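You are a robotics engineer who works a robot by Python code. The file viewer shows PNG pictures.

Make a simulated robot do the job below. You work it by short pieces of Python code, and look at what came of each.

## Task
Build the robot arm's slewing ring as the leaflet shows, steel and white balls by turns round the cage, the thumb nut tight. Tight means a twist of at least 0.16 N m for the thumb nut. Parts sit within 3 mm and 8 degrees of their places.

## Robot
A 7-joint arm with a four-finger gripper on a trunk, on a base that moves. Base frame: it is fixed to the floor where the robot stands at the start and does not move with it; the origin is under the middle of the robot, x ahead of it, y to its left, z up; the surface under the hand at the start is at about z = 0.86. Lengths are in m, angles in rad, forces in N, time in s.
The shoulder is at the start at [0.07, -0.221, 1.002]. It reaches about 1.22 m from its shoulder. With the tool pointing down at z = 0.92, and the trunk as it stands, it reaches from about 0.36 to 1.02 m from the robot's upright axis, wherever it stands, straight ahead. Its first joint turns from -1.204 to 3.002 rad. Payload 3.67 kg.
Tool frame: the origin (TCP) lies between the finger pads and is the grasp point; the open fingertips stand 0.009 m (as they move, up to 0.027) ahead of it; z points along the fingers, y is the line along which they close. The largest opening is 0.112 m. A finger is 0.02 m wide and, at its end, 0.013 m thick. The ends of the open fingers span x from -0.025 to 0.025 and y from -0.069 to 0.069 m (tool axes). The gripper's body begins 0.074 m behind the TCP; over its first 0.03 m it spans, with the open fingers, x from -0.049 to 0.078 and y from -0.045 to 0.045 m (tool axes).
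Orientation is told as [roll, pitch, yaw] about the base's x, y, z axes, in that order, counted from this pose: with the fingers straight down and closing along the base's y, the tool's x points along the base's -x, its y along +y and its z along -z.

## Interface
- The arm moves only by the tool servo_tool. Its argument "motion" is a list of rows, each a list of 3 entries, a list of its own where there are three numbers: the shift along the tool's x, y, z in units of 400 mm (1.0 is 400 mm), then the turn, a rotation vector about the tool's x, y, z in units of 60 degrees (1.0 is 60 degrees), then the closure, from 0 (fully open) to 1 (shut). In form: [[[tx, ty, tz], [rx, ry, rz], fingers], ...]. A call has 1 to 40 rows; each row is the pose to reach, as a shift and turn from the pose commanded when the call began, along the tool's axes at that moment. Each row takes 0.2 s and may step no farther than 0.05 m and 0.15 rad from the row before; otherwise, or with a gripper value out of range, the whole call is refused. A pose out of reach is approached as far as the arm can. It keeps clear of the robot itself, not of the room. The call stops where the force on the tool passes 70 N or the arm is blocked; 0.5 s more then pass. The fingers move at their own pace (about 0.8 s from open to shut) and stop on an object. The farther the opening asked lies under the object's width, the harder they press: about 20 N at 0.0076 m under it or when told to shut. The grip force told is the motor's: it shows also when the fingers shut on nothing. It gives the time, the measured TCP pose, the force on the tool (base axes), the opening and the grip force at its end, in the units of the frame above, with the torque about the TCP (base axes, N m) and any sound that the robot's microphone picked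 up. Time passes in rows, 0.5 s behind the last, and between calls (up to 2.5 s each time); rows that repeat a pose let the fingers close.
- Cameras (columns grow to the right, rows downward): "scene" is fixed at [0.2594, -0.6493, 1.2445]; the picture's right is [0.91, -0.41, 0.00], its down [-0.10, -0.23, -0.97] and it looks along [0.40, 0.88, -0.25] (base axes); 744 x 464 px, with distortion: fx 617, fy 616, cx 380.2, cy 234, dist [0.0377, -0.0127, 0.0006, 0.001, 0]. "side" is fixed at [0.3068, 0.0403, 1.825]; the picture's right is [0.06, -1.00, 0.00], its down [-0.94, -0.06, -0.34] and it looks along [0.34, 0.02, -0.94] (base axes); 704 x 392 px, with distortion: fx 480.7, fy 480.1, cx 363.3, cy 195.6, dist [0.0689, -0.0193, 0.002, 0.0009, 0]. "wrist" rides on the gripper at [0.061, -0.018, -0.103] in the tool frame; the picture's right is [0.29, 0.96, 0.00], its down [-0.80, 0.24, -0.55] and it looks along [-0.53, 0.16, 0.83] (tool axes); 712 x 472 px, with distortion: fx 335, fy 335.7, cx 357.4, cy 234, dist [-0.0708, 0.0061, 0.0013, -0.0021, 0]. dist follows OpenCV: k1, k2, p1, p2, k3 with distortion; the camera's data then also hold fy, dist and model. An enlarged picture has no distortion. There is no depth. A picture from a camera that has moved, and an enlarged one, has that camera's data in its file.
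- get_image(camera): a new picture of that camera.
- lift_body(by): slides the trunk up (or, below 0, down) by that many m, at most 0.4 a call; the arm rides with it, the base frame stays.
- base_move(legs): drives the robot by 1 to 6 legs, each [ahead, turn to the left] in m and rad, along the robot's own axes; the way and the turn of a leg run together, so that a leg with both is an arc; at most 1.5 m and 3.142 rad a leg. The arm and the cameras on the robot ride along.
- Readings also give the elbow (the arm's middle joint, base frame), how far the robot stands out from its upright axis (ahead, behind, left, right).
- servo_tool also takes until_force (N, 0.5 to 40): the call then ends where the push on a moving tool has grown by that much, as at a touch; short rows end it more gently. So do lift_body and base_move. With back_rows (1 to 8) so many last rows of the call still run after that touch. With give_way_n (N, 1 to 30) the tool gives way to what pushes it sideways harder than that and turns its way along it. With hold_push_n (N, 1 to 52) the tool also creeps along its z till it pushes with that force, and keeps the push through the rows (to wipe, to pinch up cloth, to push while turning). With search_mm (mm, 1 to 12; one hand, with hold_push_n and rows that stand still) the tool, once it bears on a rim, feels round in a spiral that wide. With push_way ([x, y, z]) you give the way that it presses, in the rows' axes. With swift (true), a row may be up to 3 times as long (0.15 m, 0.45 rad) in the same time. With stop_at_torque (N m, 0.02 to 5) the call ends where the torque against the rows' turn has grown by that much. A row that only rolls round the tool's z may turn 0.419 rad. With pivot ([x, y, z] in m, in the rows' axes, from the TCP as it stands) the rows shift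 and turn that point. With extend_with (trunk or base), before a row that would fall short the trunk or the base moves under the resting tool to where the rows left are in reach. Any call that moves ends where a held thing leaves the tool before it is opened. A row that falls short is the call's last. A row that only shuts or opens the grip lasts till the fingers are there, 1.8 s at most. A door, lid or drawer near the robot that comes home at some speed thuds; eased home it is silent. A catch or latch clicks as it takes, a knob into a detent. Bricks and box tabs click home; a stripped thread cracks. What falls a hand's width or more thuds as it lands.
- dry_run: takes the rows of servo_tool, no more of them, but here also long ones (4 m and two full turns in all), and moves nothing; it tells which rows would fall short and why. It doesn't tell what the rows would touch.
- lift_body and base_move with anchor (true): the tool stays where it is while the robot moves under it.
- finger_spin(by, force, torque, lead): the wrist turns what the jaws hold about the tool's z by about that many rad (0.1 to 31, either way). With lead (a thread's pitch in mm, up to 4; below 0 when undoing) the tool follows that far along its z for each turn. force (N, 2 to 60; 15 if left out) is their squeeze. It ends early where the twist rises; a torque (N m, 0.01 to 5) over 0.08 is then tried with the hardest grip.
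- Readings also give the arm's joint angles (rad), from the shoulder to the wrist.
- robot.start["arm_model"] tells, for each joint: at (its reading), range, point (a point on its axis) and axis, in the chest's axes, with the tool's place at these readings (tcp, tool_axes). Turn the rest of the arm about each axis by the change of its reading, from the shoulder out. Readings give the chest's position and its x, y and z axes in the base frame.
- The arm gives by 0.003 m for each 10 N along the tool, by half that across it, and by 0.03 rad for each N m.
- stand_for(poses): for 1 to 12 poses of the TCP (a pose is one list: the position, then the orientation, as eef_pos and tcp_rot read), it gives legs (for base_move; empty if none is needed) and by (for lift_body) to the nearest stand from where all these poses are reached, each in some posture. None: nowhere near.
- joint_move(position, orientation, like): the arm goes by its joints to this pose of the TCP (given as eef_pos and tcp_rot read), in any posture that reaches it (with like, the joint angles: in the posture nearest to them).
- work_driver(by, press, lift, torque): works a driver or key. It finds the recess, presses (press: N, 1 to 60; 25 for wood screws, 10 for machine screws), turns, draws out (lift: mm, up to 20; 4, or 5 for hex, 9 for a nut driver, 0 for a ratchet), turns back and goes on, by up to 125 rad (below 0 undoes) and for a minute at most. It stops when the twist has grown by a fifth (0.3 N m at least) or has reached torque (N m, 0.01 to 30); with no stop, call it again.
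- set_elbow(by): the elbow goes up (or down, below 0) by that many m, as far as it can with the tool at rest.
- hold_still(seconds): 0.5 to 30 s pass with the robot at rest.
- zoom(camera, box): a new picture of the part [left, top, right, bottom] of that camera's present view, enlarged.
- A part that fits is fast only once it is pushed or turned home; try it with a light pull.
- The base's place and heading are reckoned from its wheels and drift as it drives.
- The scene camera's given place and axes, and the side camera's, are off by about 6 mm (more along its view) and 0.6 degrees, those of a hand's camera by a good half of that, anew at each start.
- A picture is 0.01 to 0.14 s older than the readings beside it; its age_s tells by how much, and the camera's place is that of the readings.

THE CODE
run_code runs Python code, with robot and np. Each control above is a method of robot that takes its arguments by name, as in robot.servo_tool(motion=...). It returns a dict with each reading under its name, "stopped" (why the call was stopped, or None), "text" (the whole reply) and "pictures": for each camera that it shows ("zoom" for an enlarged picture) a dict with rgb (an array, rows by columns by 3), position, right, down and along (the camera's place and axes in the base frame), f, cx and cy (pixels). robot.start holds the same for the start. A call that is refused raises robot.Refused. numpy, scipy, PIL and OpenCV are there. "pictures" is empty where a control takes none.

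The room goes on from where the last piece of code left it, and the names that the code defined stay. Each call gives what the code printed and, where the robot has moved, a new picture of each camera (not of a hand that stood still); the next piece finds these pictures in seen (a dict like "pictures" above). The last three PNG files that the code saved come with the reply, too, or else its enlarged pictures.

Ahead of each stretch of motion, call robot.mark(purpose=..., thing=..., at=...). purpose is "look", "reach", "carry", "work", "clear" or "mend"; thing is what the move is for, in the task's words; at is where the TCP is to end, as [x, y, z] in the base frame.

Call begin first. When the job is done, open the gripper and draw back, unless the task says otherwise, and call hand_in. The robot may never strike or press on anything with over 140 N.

Request:
begin()

```text
The code runs in /workdir/runs/start0.
time: 0.0
eef_pos: [0.7136, -0.1725, 1.2166]
tcp_rot: [-0.001, 0.0, -0.001]
wrist_force: [-0.4, 0.7, -0.3]
ft_torque: [-0.02, 0.0, -0.02]
finger_gap: 0.112
gripper_force: 0.1
joint angles: [2.887, -0.049, 0.04, 1.51, 0.037, -1.375, 0.044]
elbow: [0.2347, -0.1928, 1.4948]
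trunk travel left (down, up): [-0.45, 0.39]
robot x, y, heading: [-0.0013, 0.0004, -0.003]
stands out: [0.763, 0.28, 0.3, 0.3]
chest position: [0.0002, -0.0005, 1.0019]
chest axes: [[1.0, 0.0, -0.0001], [0.0, 1.0, 0.0002], [0.0001, -0.0002, 1.0]]
at 0 s; pictures: scene, wrist, side
```

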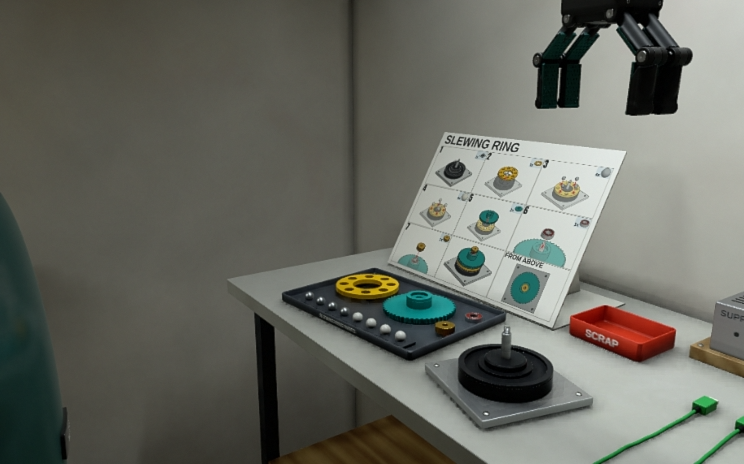

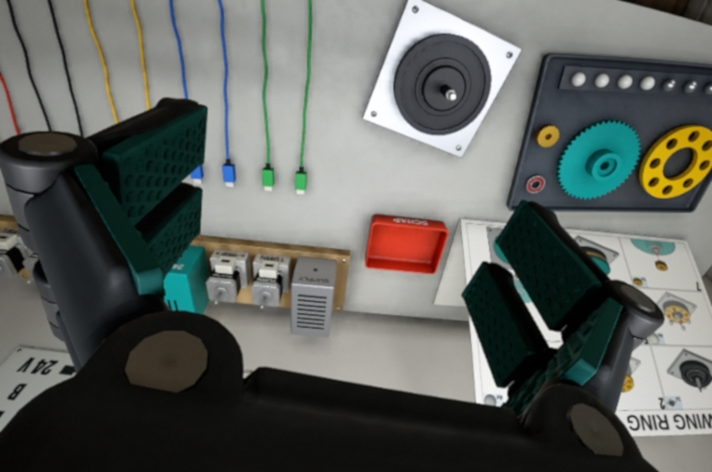

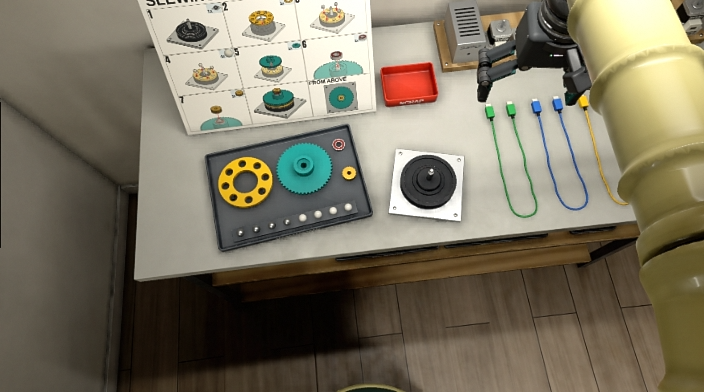

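```python
import numpy as np, cv2
from PIL import Image
print(robot.start.keys())
print({k:v for k,v in robot.start.items() if k not in('pictures',)})
def save(p,name,scale=1):
    im=Image.fromarray(p['rgb'] if isinstance(p,dict) else p)
    if scale!=1: im=im.resize((int(im.width*scale),int(im.height*scale)),Image.LANCZOS)
    im.save(name)
r=robot.zoom(camera='scene',box=[385,120,635,335])
print(r['text']); print({k:(v if k!='rgb' else v.shape) for k,v in r['pictures']['zoom'].items()})
save(r['pictures']['zoom'],'z1.png')
r=robot.zoom(camera='side',box=[135,0,385,140])
save(r['pictures']['zoom'],'z2.png')
r=robot.zoom(camera='side',box=[195,115,480,260])
save(r['pictures']['zoom'],'z3.png')
```

```text
dict_keys(['stopped', 'text', 'time', 'eef_pos', 'tcp_rot', 'wrist_force', 'ft_torque', 'finger_gap', 'gripper_force', 'joint angles', 'elbow', 'trunk travel left (down, up)', 'robot x, y, heading', 'stands out', 'chest position', 'chest axes', 'pictures', 'arm_model'])
{'stopped': None, 'text': 'time: 0.0\neef_pos: [0.7136, -0.1725, 1.2166]\ntcp_rot: [-0.001, 0.0, -0.001]\nwrist_force: [-0.4, 0.7, -0.3]\nft_torque: [-0.02, 0.0, -0.02]\nfinger_gap: 0.112\ngripper_force: 0.1\njoint angles: [2.887, -0.049, 0.04, 1.51, 0.037, -1.375, 0.044]\nelbow: [0.2347, -0.1928, 1.4948]\ntrunk travel left (down, up): [-0.45, 0.39]\nrobot x, y, heading: [-0.0013, 0.0004, -0.003]\nstands out: [0.763, 0.28, 0.3, 0.3]\nchest position: [0.0002, -0.0005, 1.0019]\nchest axes: [[1.0, 0.0, -0.0001], [0.0, 1.0, 0.0002], [0.0001, -0.0002, 1.0]]', 'time': 0.0, 'eef_pos': [0.7136, -0.1725, 1.2166], 'tcp_rot': [-0.001, 0.0, -0.001], 'wrist_force': [-0.4, 0.7, -0.3], 'ft_torque': [-0.02, 0.0, -0.02], 'finger_gap': 0.112, 'gripper_force': 0.1, 'joint angles': [2.887, -0.049, 0.04, 1.51, 0.037, -1.375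, 0.044], 'elbow': [0.2347, -0.1928, 1.4948], 'trunk travel left (down, up)': [-0.45, 0.39], 'robot x, y, heading': [-0.0013, 0.0004, -0.003], 'stands out': [0.763, 0.28, 0.3, 0.3], 'chest position': [0.0002, -0.0005, 1.0019], 'chest axes': [[1.0, 0.0, -0.0001], [0.0, 1.0, 0.0002], [0.0001, -0.0002, 1.0]], 'arm_model': {'at': [2.88747, -0.04852, 0.04067, 1.51041, 0.03735, -1.37514, 0.04451], 'range': [[-1.15192, 2.96706], [-0.40143, 2.56563], [-2.56563, 2.56563], [0.03491, 2.51327], [-2.86234, 2.86234], [-2.00713, 2.00713], [-3.00197, 3.00197]], 'point': [[0.0699, -0.1359, 0.0001], [0.0699, -0.2212, 0.0001], [0.109, -0.2136, 0.151], [0.2357, -0.1944, 0.4936], [0.3932, -0.186, 0.4997], [0.7131, -0.1718, 0.4363], [0.7131, -0.1718, 0.3813]], 'axis': [[0.0, -1.0, 0.0002], [0.9679, -0.0001, -0.2512], [0.2509, 0.0488, 0.9668], [-0.0516, 0.998, -0.037], [0.98, 0.0435, -0.1941], [0.0444, -0.999, 0.0003], [0.0003, -0.0003, -1.0]], 'slides': [False, False, False, False, False, False, False], 'tcp': [0.7132, -0.1718, 0.2148], 'tool_axes': [[-1.0, 0.0, -0.0003], [0.0, 1.0, -0.0003], [0.0003, -0.0003, -1.0]]}}
2.15 times; it has an f, cx and cy of its own
{'position': array([ 0.2594, -0.6493,  1.2445]), 'right': array([ 0.9116, -0.4111,  0.    ]), 'down': array([-0.1044, -0.2315, -0.9672]), 'along': array([ 0.3976,  0.8817, -0.2539]), 'f': 1324.4, 'cx': 95.3, 'cy': 244.8, 'age_s': 0.107, 'rgb': (462, 744, 3)}
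at 0 s; pictures: z1.png, z2.png, z3.png
```

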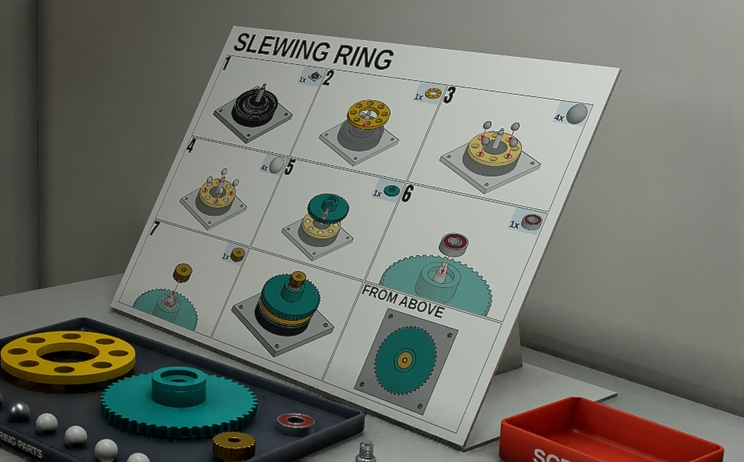

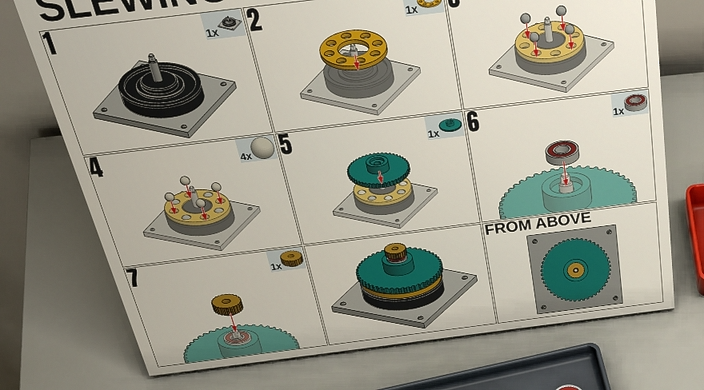

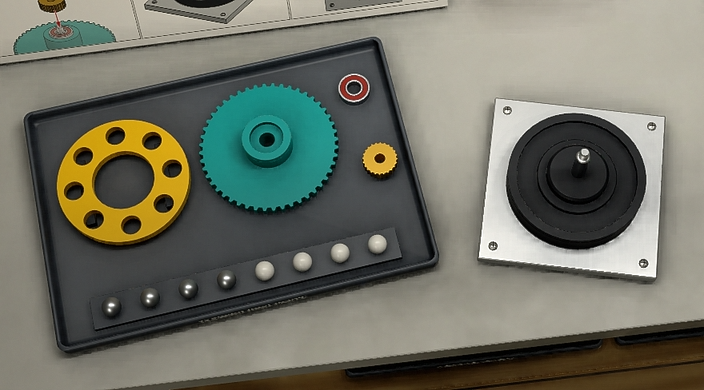

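```python
r=robot.zoom(camera='scene',box=[480,140,630,230])
save(r['pictures']['zoom'],'z1.png',1.5)
r=robot.zoom(camera='scene',box=[400,180,540,270])
save(r['pictures']['zoom'],'z2.png',1.5)
r=robot.zoom(camera='side',box=[165,35,310,115])
save(r['pictures']['zoom'],'z3.png',1.5)
```

```text
at 0 s; pictures: z1.png, z2.png, z3.png
```

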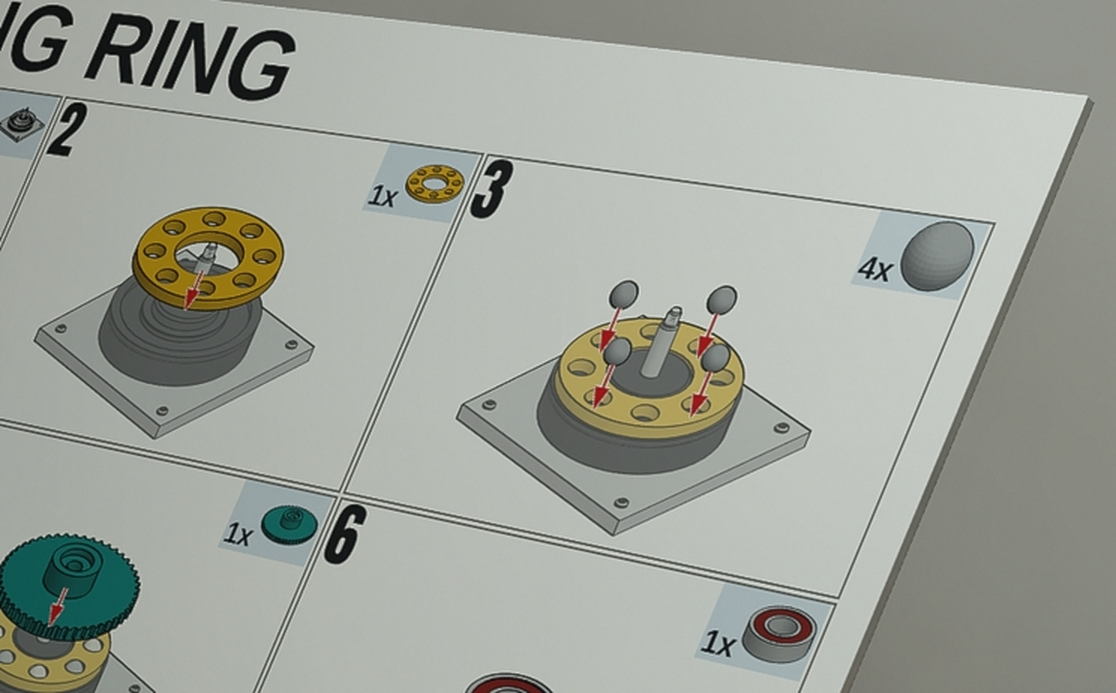

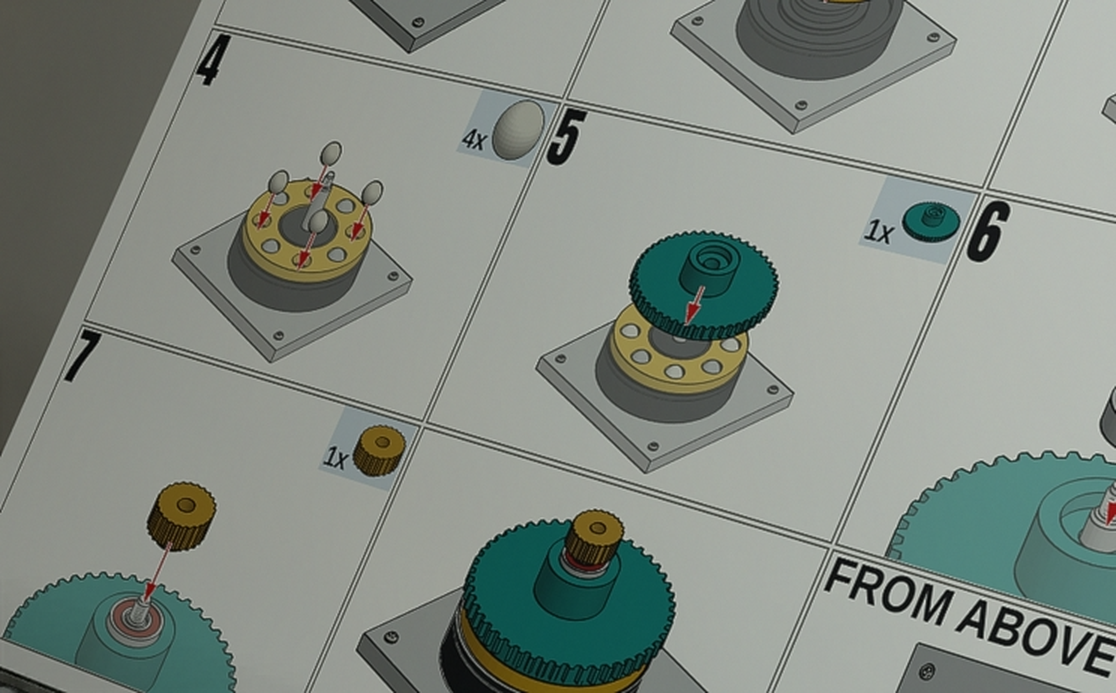

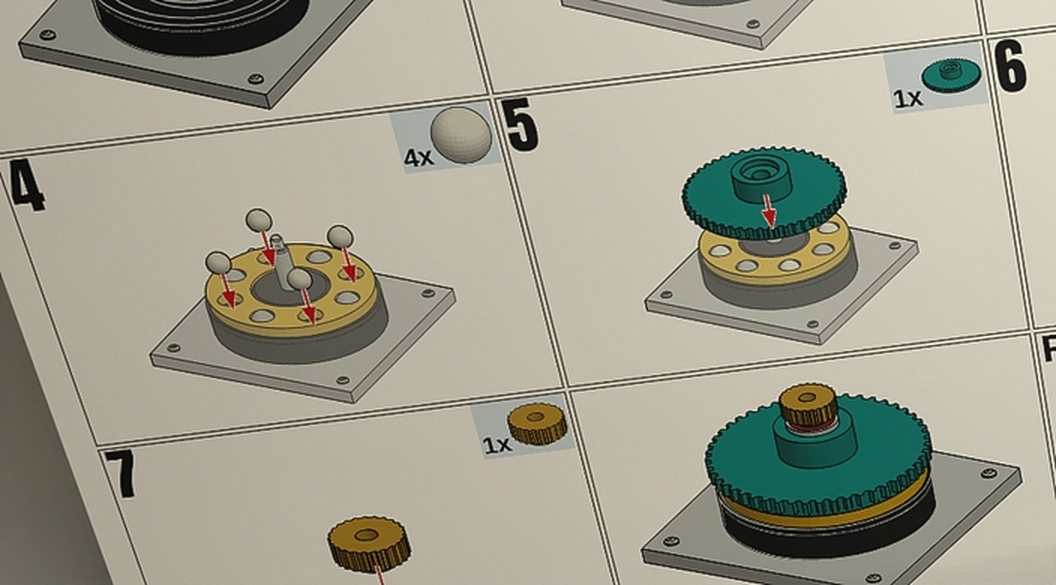

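```python
r=robot.zoom(camera='scene',box=[275,255,425,350])
save(r['pictures']['zoom'],'z1.png',1.5)
r=robot.zoom(camera='scene',box=[370,275,510,365])
save(r['pictures']['zoom'],'z2.png',1.5)
r=robot.zoom(camera='scene',box=[420,315,600,432])
save(r['pictures']['zoom'],'z3.png',1.5)
```

```text
at 0 s; pictures: z1.png, z2.png, z3.png
```

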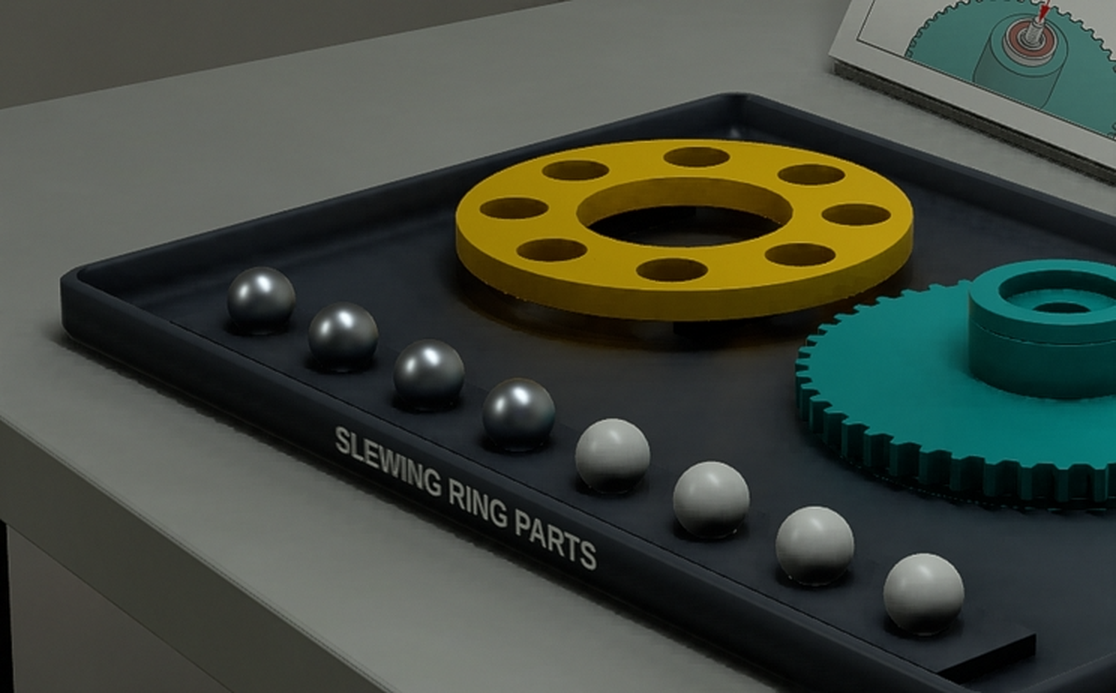

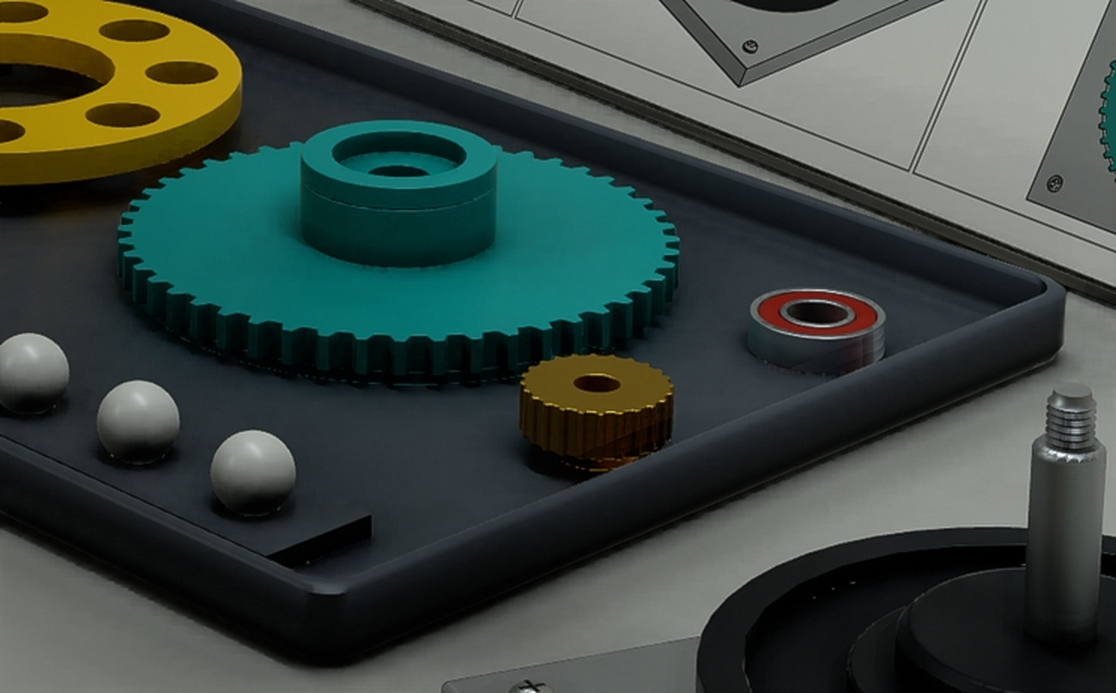

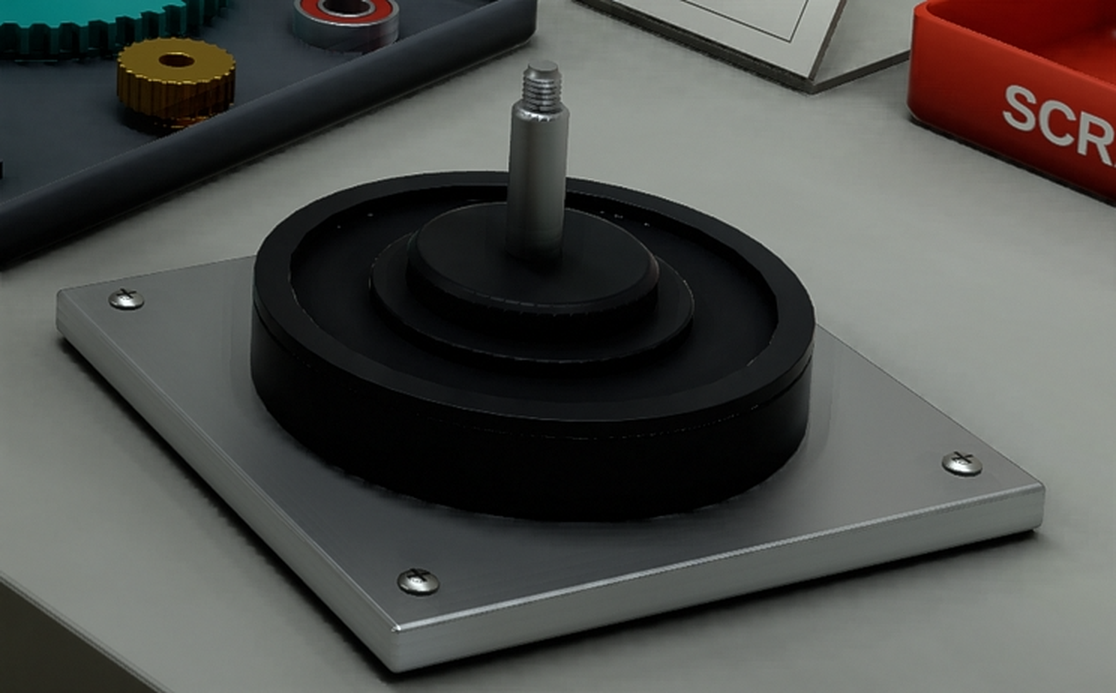

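```python
Z={}
def zm(cam,box,name,file=None,scale=1.5):
    r=robot.zoom(camera=cam,box=box); p=r['pictures']['zoom']; Z[name]=p
    if file: save(p,file,scale)
    return p
for k,p in robot.start['pictures'].items(): print(k,{a:b for a,b in p.items() if a!='rgb'})
p=zm('side',[385,135,475,230],'side_base','z1.png',2);print({a:(b if a!='rgb' else b.shape) for a,b in p.items()})
p=zm('side',[210,140,340,215],'side_cage','z2.png',1.5);print({a:(b if a!='rgb' else b.shape) for a,b in p.items()})
p=zm('wrist',[355,0,712,230],'wrist0','z3.png',1.5);print({a:(b if a!='rgb' else b.shape) for a,b in p.items()})
```

```text
scene {'position': array([ 0.2594, -0.6493,  1.2445]), 'right': array([ 0.9116, -0.4111,  0.    ]), 'down': array([-0.1044, -0.2315, -0.9672]), 'along': array([ 0.3976,  0.8817, -0.2539]), 'f': 617.0, 'cx': 380.2, 'cy': 234.0, 'fy': 616.0, 'dist': array([ 0.0377, -0.0127,  0.0006,  0.001 ,  0.    ]), 'model': 'radial', 'age_s': 0.107}
wrist {'position': array([ 0.6518, -0.1903,  1.3175]), 'right': array([-0.2875,  0.9578,  0.001 ]), 'down': array([0.7973, 0.2387, 0.5545]), 'along': array([ 0.5307,  0.1602, -0.8323]), 'f': 335.0, 'cx': 357.4, 'cy': 234.0, 'fy': 335.7, 'dist': array([-0.0708,  0.0061,  0.0013, -0.0021,  0.    ]), 'model': 'radial', 'age_s': 0.12}
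side {'position': array([0.3068, 0.0403, 1.825 ]), 'right': array([ 0.0601, -0.9982,  0.    ]), 'down': array([-0.9377, -0.0564, -0.3428]), 'along': array([ 0.3422,  0.0206, -0.9394]), 'f': 480.7, 'cx': 363.3, 'cy': 195.6, 'fy': 480.1, 'dist': array([ 0.0689, -0.0193,  0.002 ,  0.0009,  0.    ]), 'model': 'radial', 'age_s': 0.137}
{'position': array([0.3068, 0.0403, 1.825 ]), 'right': array([ 0.0601, -0.9982,  0.    ]), 'down': array([-0.9377, -0.0564, -0.3428]), 'along': array([ 0.3422,  0.0206, -0.9394]), 'f': 1974.8, 'cx': 79.0, 'cy': 249.1, 'age_s': 0.137, 'rgb': (390, 704, 3)}
{'position': array([0.3068, 0.0403, 1.825 ]), 'right': array([ 0.0601, -0.9982,  0.    ]), 'down': array([-0.9377, -0.0564, -0.3428]), 'along': array([ 0.3422,  0.0206, -0.9394]), 'f': 2499.5, 'cx': 808.8, 'cy': 289.5, 'age_s': 0.137, 'rgb': (390, 704, 3)}
{'position': array([ 0.6518, -0.1903,  1.3175]), 'right': array([-0.2875,  0.9578,  0.001 ]), 'down': array([0.7973, 0.2387, 0.5545]), 'along': array([ 0.5307,  0.1602, -0.8323]), 'f': 578.7, 'cx': 4.1, 'cy': 473.8, 'age_s': 0.12, 'rgb': (475, 712, 3)}
at 0 s; pictures: z1.png, z2.png, z3.png
```

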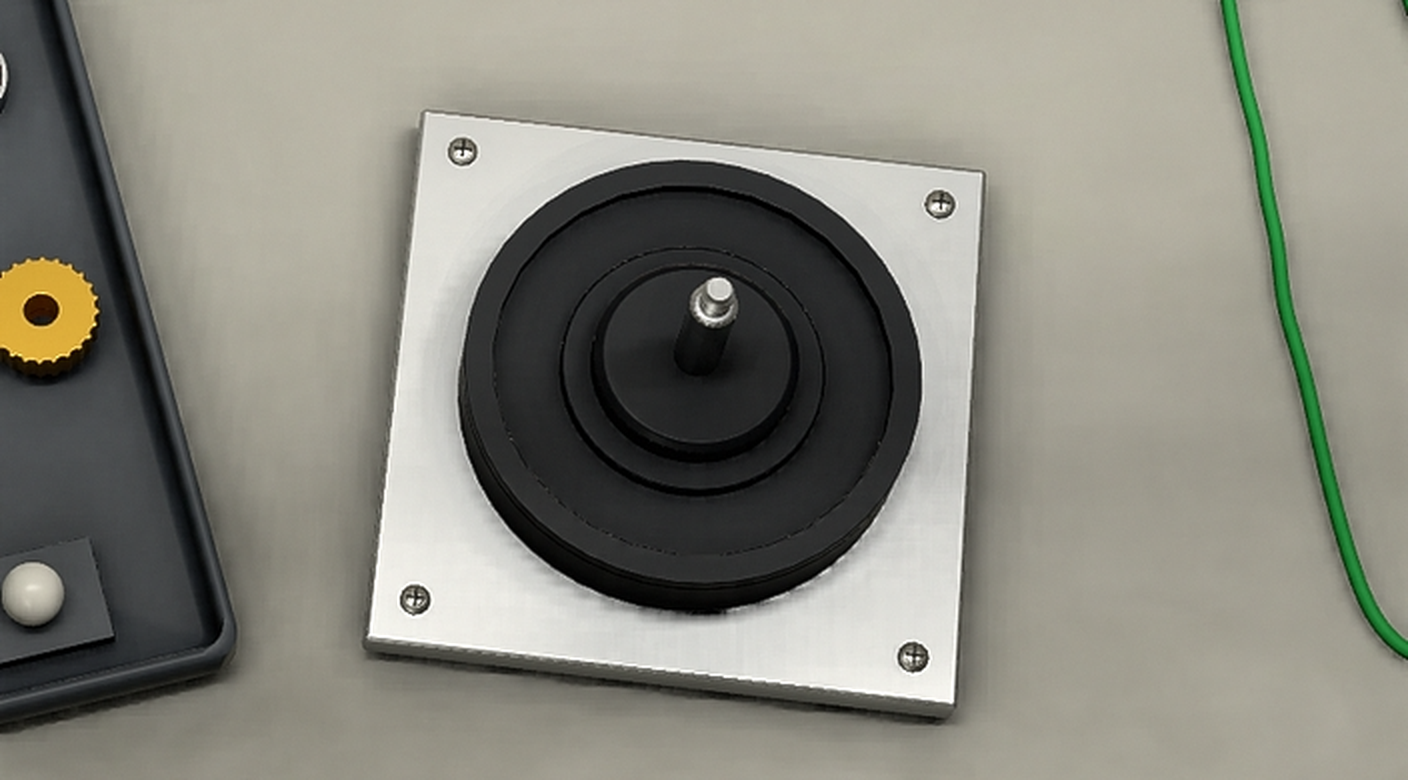

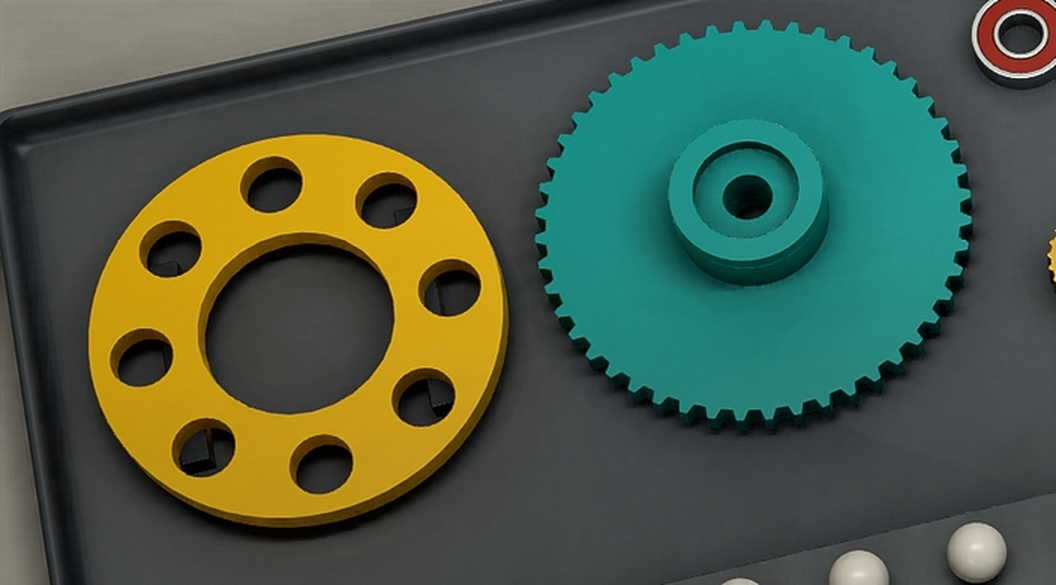

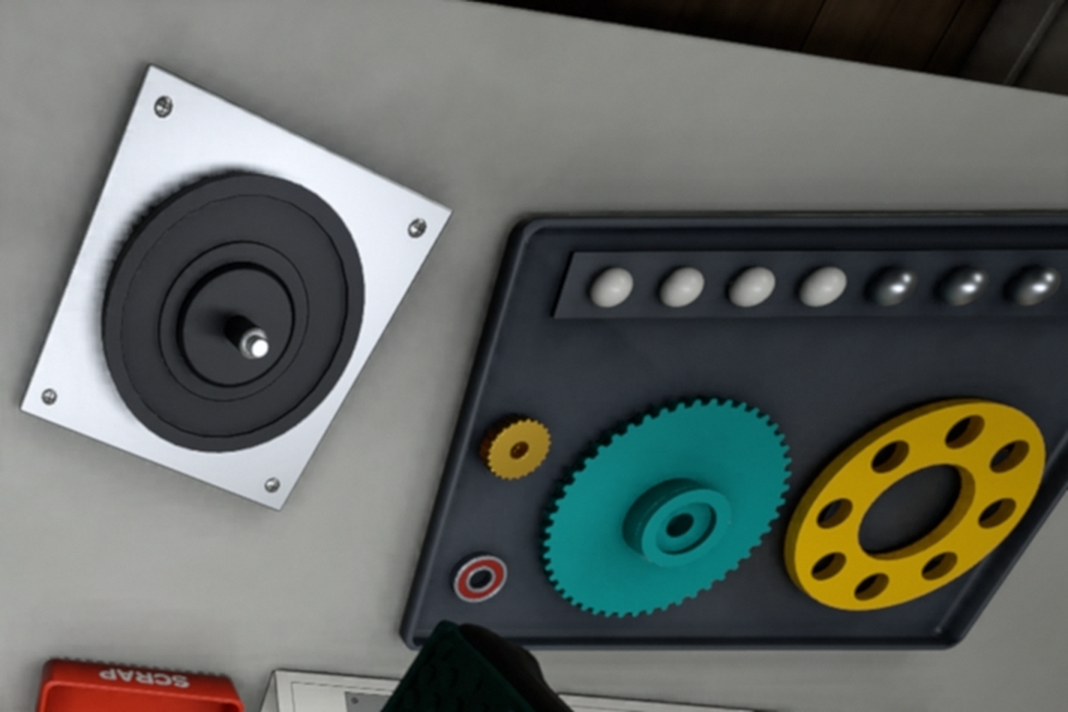

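```python
from scipy.optimize import least_squares
from scipy.spatial.transform import Rotation as Rot
zm('scene',[275,255,425,350],'sc_balls'); zm('scene',[370,275,510,365],'sc_gear'); zm('scene',[420,315,600,432],'sc_base'); zm('side',[195,115,480,260],'side_all')
def camR(p): 
    R=np.array([p['right'],p['down'],p['along']],float)
    U,_,Vt=np.linalg.svd(R); return U@Vt
def proj(p,X):
    X=np.atleast_2d(X); c=(X-p['position'])@camR(p).T
    x=c[:,0]/c[:,2]; y=c[:,1]/c[:,2]
    if 'dist' in p:
        k1,k2,p1,p2,k3=p['dist']; r2=x*x+y*y; d=1+k1*r2+k2*r2*r2+k3*r2**3
        x,y=x*d+2*p1*x*y+p2*(r2+2*x*x), y*d+p1*(r2+2*y*y)+2*p2*x*y
    return np.stack([p['f']*x+p['cx'],p.get('fy',p['f'])*y+p['cy']],1)
def ray(p,uv,s=1):
    uv=(np.array(uv,float)+.5)/s-.5
    if 'dist' in p:
        K=np.array([[p['f'],0,p['cx']],[0,p['fy'],p['cy']],[0,0,1]])
        xy=cv2.undistortPoints(uv.reshape(1,1,2),K,np.array(p['dist'])).ravel()
    else: xy=(uv-[p['cx'],p['cy']])/p['f']
    d=camR(p).T@np.array([xy[0],xy[1],1]); return np.array(p['position']),d/np.linalg.norm(d)
def tri(rs):
    A=np.zeros((3,3));b=np.zeros(3)
    for o,d in rs:
        M=np.eye(3)-np.outer(d,d);A+=M;b+=M@o
    X=np.linalg.solve(A,b)
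    return X,[np.linalg.norm(np.cross(X-o,d)) for o,d in rs]
def onz(r,z):
    o,d=r; return o+d*(z-o[2])/d[2]
obs={
'pin':[('sc_base',(542,67),1.5),('side_base',(718,290),2),('wrist0',(259,348),1.5)],
's1':[('sc_base',(126,297),1.5),('side_base',(414,599),2),('wrist0',(417,228),1.5)],
's2':[('sc_base',(418,579),1.5),('side_base',(913,657),2),('wrist0',(163,106),1.5)],
's3':[('sc_base',(962,461),1.5),('side_base',(940,204),2),('wrist0',(49,397),1.5)],
'nut':[('sc_gear',(597,382),1.5),('side_base',(40,310),2),('wrist0',(519,450),1.5)],
'brg':[('sc_gear',(818,312),1.5),('side_cage',(1022,33),1.5),('wrist0',(481,579),1.5)],
'gear':[('sc_gear',(399,154),1.5),('side_cage',(746,190),1.5),('wrist0',(686,526),1.5)],
'cage':[('sc_balls',(685,211),1.5),('side_cage',(296,323),1.5),('wrist0',(918,514),1.5)],
'w4':[('sc_balls',(923,593),1.5),('side_all',(377,244),1),('wrist0',(612,287),1.5)],
'w3':[('sc_balls',(815,545),1.5),('side_all',(340,253),1),('wrist0',(682,287),1.5)],
'w2':[('sc_balls',(711,499),1.5),('side_all',(302,262),1),('wrist0',(752,286),1.5)],
'w1':[('sc_balls',(612,455),1.5),('side_all',(264,271),1),('wrist0',(823,286),1.5)],
'b4':[('sc_balls',(518,413),1.5),('side_all',(226,280),1),('wrist0',(893,286),1.5)],
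'b3':[('sc_balls',(429,374),1.5),('side_all',(188,289),1),('wrist0',(964,286),1.5)],
'b2':[('sc_balls',(343,336),1.5),('side_all',(150,298),1),('wrist0',(1035,286),1.5)],
'b1':[('sc_balls',(261,300),1.5),('side_all',(112,307),1)],
}
np.set_printoptions(precision=4,suppress=True,linewidth=150)
for k,o in obs.items():
    rs=[ray(Z[n],uv,s) for n,uv,s in o]
    X,e=tri(rs); print(k,X,np.array(e)*1000, tri(rs[:2])[0])
```

```text
pin [ 0.6906 -0.0716  0.9432] [0.6271 1.0977 1.3261] [ 0.6895 -0.0723  0.9436]
s1 [ 0.6316 -0.0041  0.8725] [0.3037 1.542  1.7105] [ 0.6305 -0.0053  0.873 ]
s2 [ 0.6233 -0.1308  0.8733] [0.3385 1.3116 1.3485] [ 0.6226 -0.1318  0.8739]
s3 [ 0.749  -0.1388  0.8735] [0.4105 0.9268 1.0618] [ 0.748  -0.1394  0.874 ]
nut [0.7032 0.0963 0.8778] [1.0308 1.6923 2.26  ] [0.7016 0.095  0.8783]
brg [0.7724 0.1238 0.8709] [1.5903 1.6786 2.5657] [0.7706 0.1225 0.8712]
gear [0.7107 0.1931 0.8915] [1.386  1.6016 2.4137] [0.7092 0.1918 0.8917]
cage [0.6706 0.3144 0.8786] [2.2162 2.9435 4.5842] [0.6684 0.312  0.8782]
w4 [0.6265 0.0934 0.8745] [0.8985 1.9838 2.5312] [0.6252 0.0917 0.8748]
w3 [0.617  0.124  0.8745] [1.0028 2.284  2.9489] [0.6155 0.122  0.8747]
w2 [0.6073 0.1549 0.8743] [0.9649 2.2188 2.8832] [0.6059 0.153  0.8744]
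w1 [0.5977 0.186  0.8742] [1.1113 2.4314 3.225 ] [0.5962 0.1839 0.8743]
b4 [0.5882 0.2169 0.8742] [1.2147 2.5992 3.4768] [0.5865 0.2146 0.8742]
b3 [0.5787 0.2477 0.8741] [1.4403 2.8379 3.9206] [0.577  0.2452 0.874 ]
b2 [0.5691 0.2783 0.8743] [1.7574 3.0713 4.3917] [0.5672 0.2757 0.874 ]
b1 [0.5575 0.3059 0.874 ] [0.3192 0.3192] [0.5575 0.3059 0.874 ]
at 0 s; pictures: 015_zoom.png, 016_zoom.png, 017_zoom.png
```

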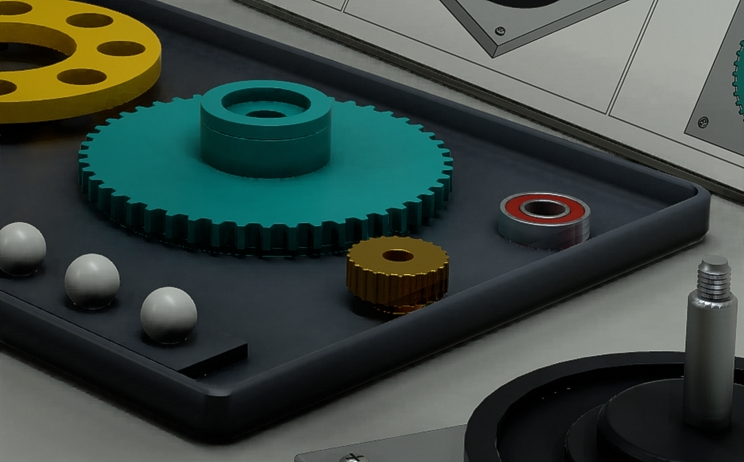

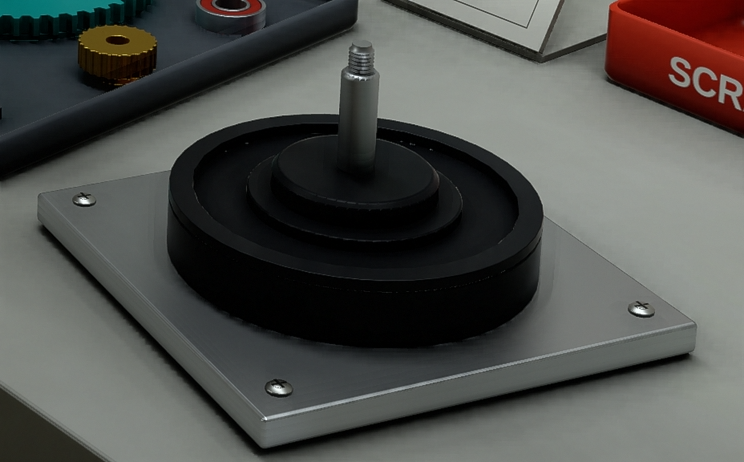

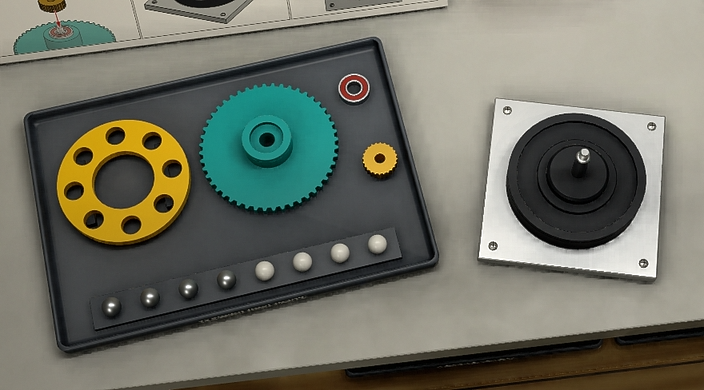

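```python
CAMOF={'sc':'scene','si':'side','wr':'wrist'}
corr={c:np.zeros(6) for c in ('scene','side','wrist')}
def cc(p,cam,co=None):
    # corrected camera: shift & rotation in the camera's own axes
    v=(corr if co is None else co)[cam]; R=camR(p); q=dict(p)
    q['position']=np.array(p['position'])+R.T@v[:3]
    R2=(R.T@Rot.from_rotvec(v[3:]).as_matrix()).T
    q['right'],q['down'],q['along']=R2; return q
def C(name,co=None): return cc(Z[name],CAMOF[name[:2]],co)
def bundle(obs,extra=None,sig=0.7,verbose=True):
    keys=list(obs); X0=[tri([ray(C(n),uv,s) for n,uv,s in obs[k]])[0] for k in keys]
    cams=('scene','side','wrist')
    def res(x):
        co={c:x[6*i:6*i+6] for i,c in enumerate(cams)}; P=dict(zip(keys,x[18:].reshape(-1,3))); r=[]
        cache={}
        for k in keys:
            for n,uv,s in obs[k]:
                if n not in cache: cache[n]=C(n,co)
                r+=list((proj(cache[n],P[k])[0]-((np.array(uv)+.5)/s-.5))/sig)
        for c in cams:
            f=0.55 if c=='wrist' else 1
            r+=list(co[c]/(f*np.array([.0035,.0035,.006,.006,.006,.006])))
        if extra: r+=list(extra(P,co))
        return np.array(r)
    x0=np.r_[np.concatenate([corr[c] for c in cams]),np.ravel(X0)]
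    s=least_squares(res,x0,x_scale=1e-3)
    co={c:s.x[6*i:6*i+6] for i,c in enumerate(cams)}; P=dict(zip(keys,s.x[18:].reshape(-1,3)))
    if verbose: print('cost',s.cost,len(s.fun)); print(co)
    return co,P,s
def lev(P,co):
    b=[P[k][2] for k in ('w1','w2','w3','w4','b1','b2','b3','b4')]; s=[P[k][2] for k in('s1','s2','s3')]
    return np.r_[(np.array(b)-np.mean(b))/3e-4,(np.array(s)-np.mean(s))/3e-4]
co,P,s=bundle(obs,lev); corr.update(co)
for k in P: print(k,P[k])
def rad(name,uvs,c,z,s=1.5):
    return np.array([np.linalg.norm((onz(ray(C(name),uv,s),z)-c)[:2]) for uv in uvs])*1000
print('cage outer',rad('side_cage',[(89,335),(503,310),(300,134),(290,518)],P['cage'],P['cage'][2]))
print('cage inner',rad('side_cage',[(198,325),(395,320),(300,232),(290,414)],P['cage'],P['cage'][2]))
print('cage holes',rad('side_cage',[(271,184),(386,200),(449,287),(422,397),(321,464),(203,447),(141,357),(170,249)],P['cage'],P['cage'][2]))
print('gear hub',rad('side_cage',[(668,192),(823,190),(693,190),(799,190)],P['gear'],P['gear'][2]))
print('nut',rad('sc_gear',[(519,384),(675,384),(574,382),(620,382)],P['nut'],P['nut'][2]))
print('brg',rad('sc_gear',[(750,312),(886,314),(788,312),(849,313)],P['brg'],P['brg'][2]))
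print('ball',rad('sc_balls',[(883,593),(964,593)],P['w4'],P['w4'][2]))
def zat(name,uv,c,r,s=1.5):
    # height of a point on the near side of a cylinder radius r about c
    o,d=ray(C(name),uv,s); oc=(o-c)[:2]; a=d[:2]@d[:2]; b=2*oc@d[:2]; k=oc@oc-r*r
    disc=b*b-4*a*k; t=(-b-np.sqrt(max(disc,0)))/(2*a); return (o+t*d)[2]
```

```text
cost 11.009429264843412 123
{'scene': array([-0.0027,  0.0007, -0.0016,  0.0039,  0.0067,  0.002 ]), 'side': array([ 0.001 , -0.0025,  0.0018,  0.0006,  0.0003,  0.0034]), 'wrist': array([ 0.0001,  0.0001, -0.0001, -0.0002, -0.002 , -0.0069])}
pin [ 0.6917 -0.0733  0.9453]
s1 [ 0.6328 -0.0062  0.8751]
s2 [ 0.6246 -0.1323  0.8752]
s3 [ 0.7502 -0.1404  0.8751]
nut [0.7042 0.0934 0.881 ]
brg [0.7732 0.1207 0.874 ]
gear [0.7118 0.1897 0.8949]
cage [0.6717 0.3097 0.8822]
w4 [0.6278 0.0905 0.8775]
w3 [0.6183 0.1209 0.8775]
w2 [0.6087 0.1516 0.8775]
w1 [0.5992 0.1824 0.8775]
b4 [0.5898 0.2131 0.8776]
b3 [0.5803 0.2437 0.8775]
b2 [0.5708 0.2743 0.8776]
b1 [0.561  0.3042 0.8777]
cage outer [55.6733 55.9819 56.1404 55.8613]
cage inner [26.3772 26.8299 26.7066 26.3285]
cage holes [42.243  42.2014 42.0763 41.6878 41.8114 41.8318 42.063  42.0825]
gear hub [21.1941 20.6974 14.4619 14.2079]
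nut [15.3101 15.128   4.4769  4.4949]
brg [14.1107 13.8144  6.2746  6.2576]
ball [7.9443 8.1299]
at 0 s; pictures: none, as the robot has not moved
```

```python
def toolR(rpy):
    return Rot.from_euler('xyz',rpy).as_matrix()@np.diag([-1.,1,-1])
def T2B(st,pts): return np.array(st['eef_pos'])+np.atleast_2d(pts)@toolR(st['tcp_rot']).T
def draw(p,polys,file,s=1.5,color=(255,0,0),gain=1.0):
    im=np.array(Image.fromarray(p['rgb']).resize((int(p['rgb'].shape[1]*s),int(p['rgb'].shape[0]*s)),Image.LANCZOS))
    if gain!=1: im=(255*(im/255.)**(1/gain)).astype(np.uint8)
    im=np.ascontiguousarray(im)
    for P_ in polys:
        uv=(proj(p,P_)+.5)*s-.5
        if len(uv)==1: cv2.drawMarker(im,tuple(np.round(uv[0]).astype(int)),color,cv2.MARKER_CROSS,10,1)
        else: cv2.polylines(im,[np.round(uv*16).astype(np.int32)],True,color,1,cv2.LINE_AA,4)
    Image.fromarray(im).save(file)
def circ(c,r,n=90,z=None):
    a=np.linspace(0,2*np.pi,n,endpoint=False); return np.c_[c[0]+r*np.cos(a),c[1]+r*np.sin(a),np.full(n,c[2] if z is None else z)]
def tips(st,gap,zt):
    return [T2B(st,[[sx*.005,sy*gap/2,zt],[sx*.025,sy*gap/2,zt],[sx*.025,sy*(gap/2+.013),zt],[sx*.005,sy*(gap/2+.013),zt]]) for sx in(1,-1) for sy in(1,-1)]
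st0=robot.start
zm('scene',[525,0,705,125],'sc_grip0'); draw(C('sc_grip0'),tips(st0,.112,.009),'z1.png',2,gain=1.8)
Z['wr_start']=st0['pictures']['wrist']; draw(C('wr_start'),tips(st0,.112,.009),'z2.png',2,gain=1.8)
zm('scene',[325,262,410,312],'sc_cage'); draw(C('sc_cage'),[circ(P['cage'],.056)],'z3.png',2,gain=1.8)
```

```text
at 0 s; pictures: z1.png, z2.png, z3.png
```

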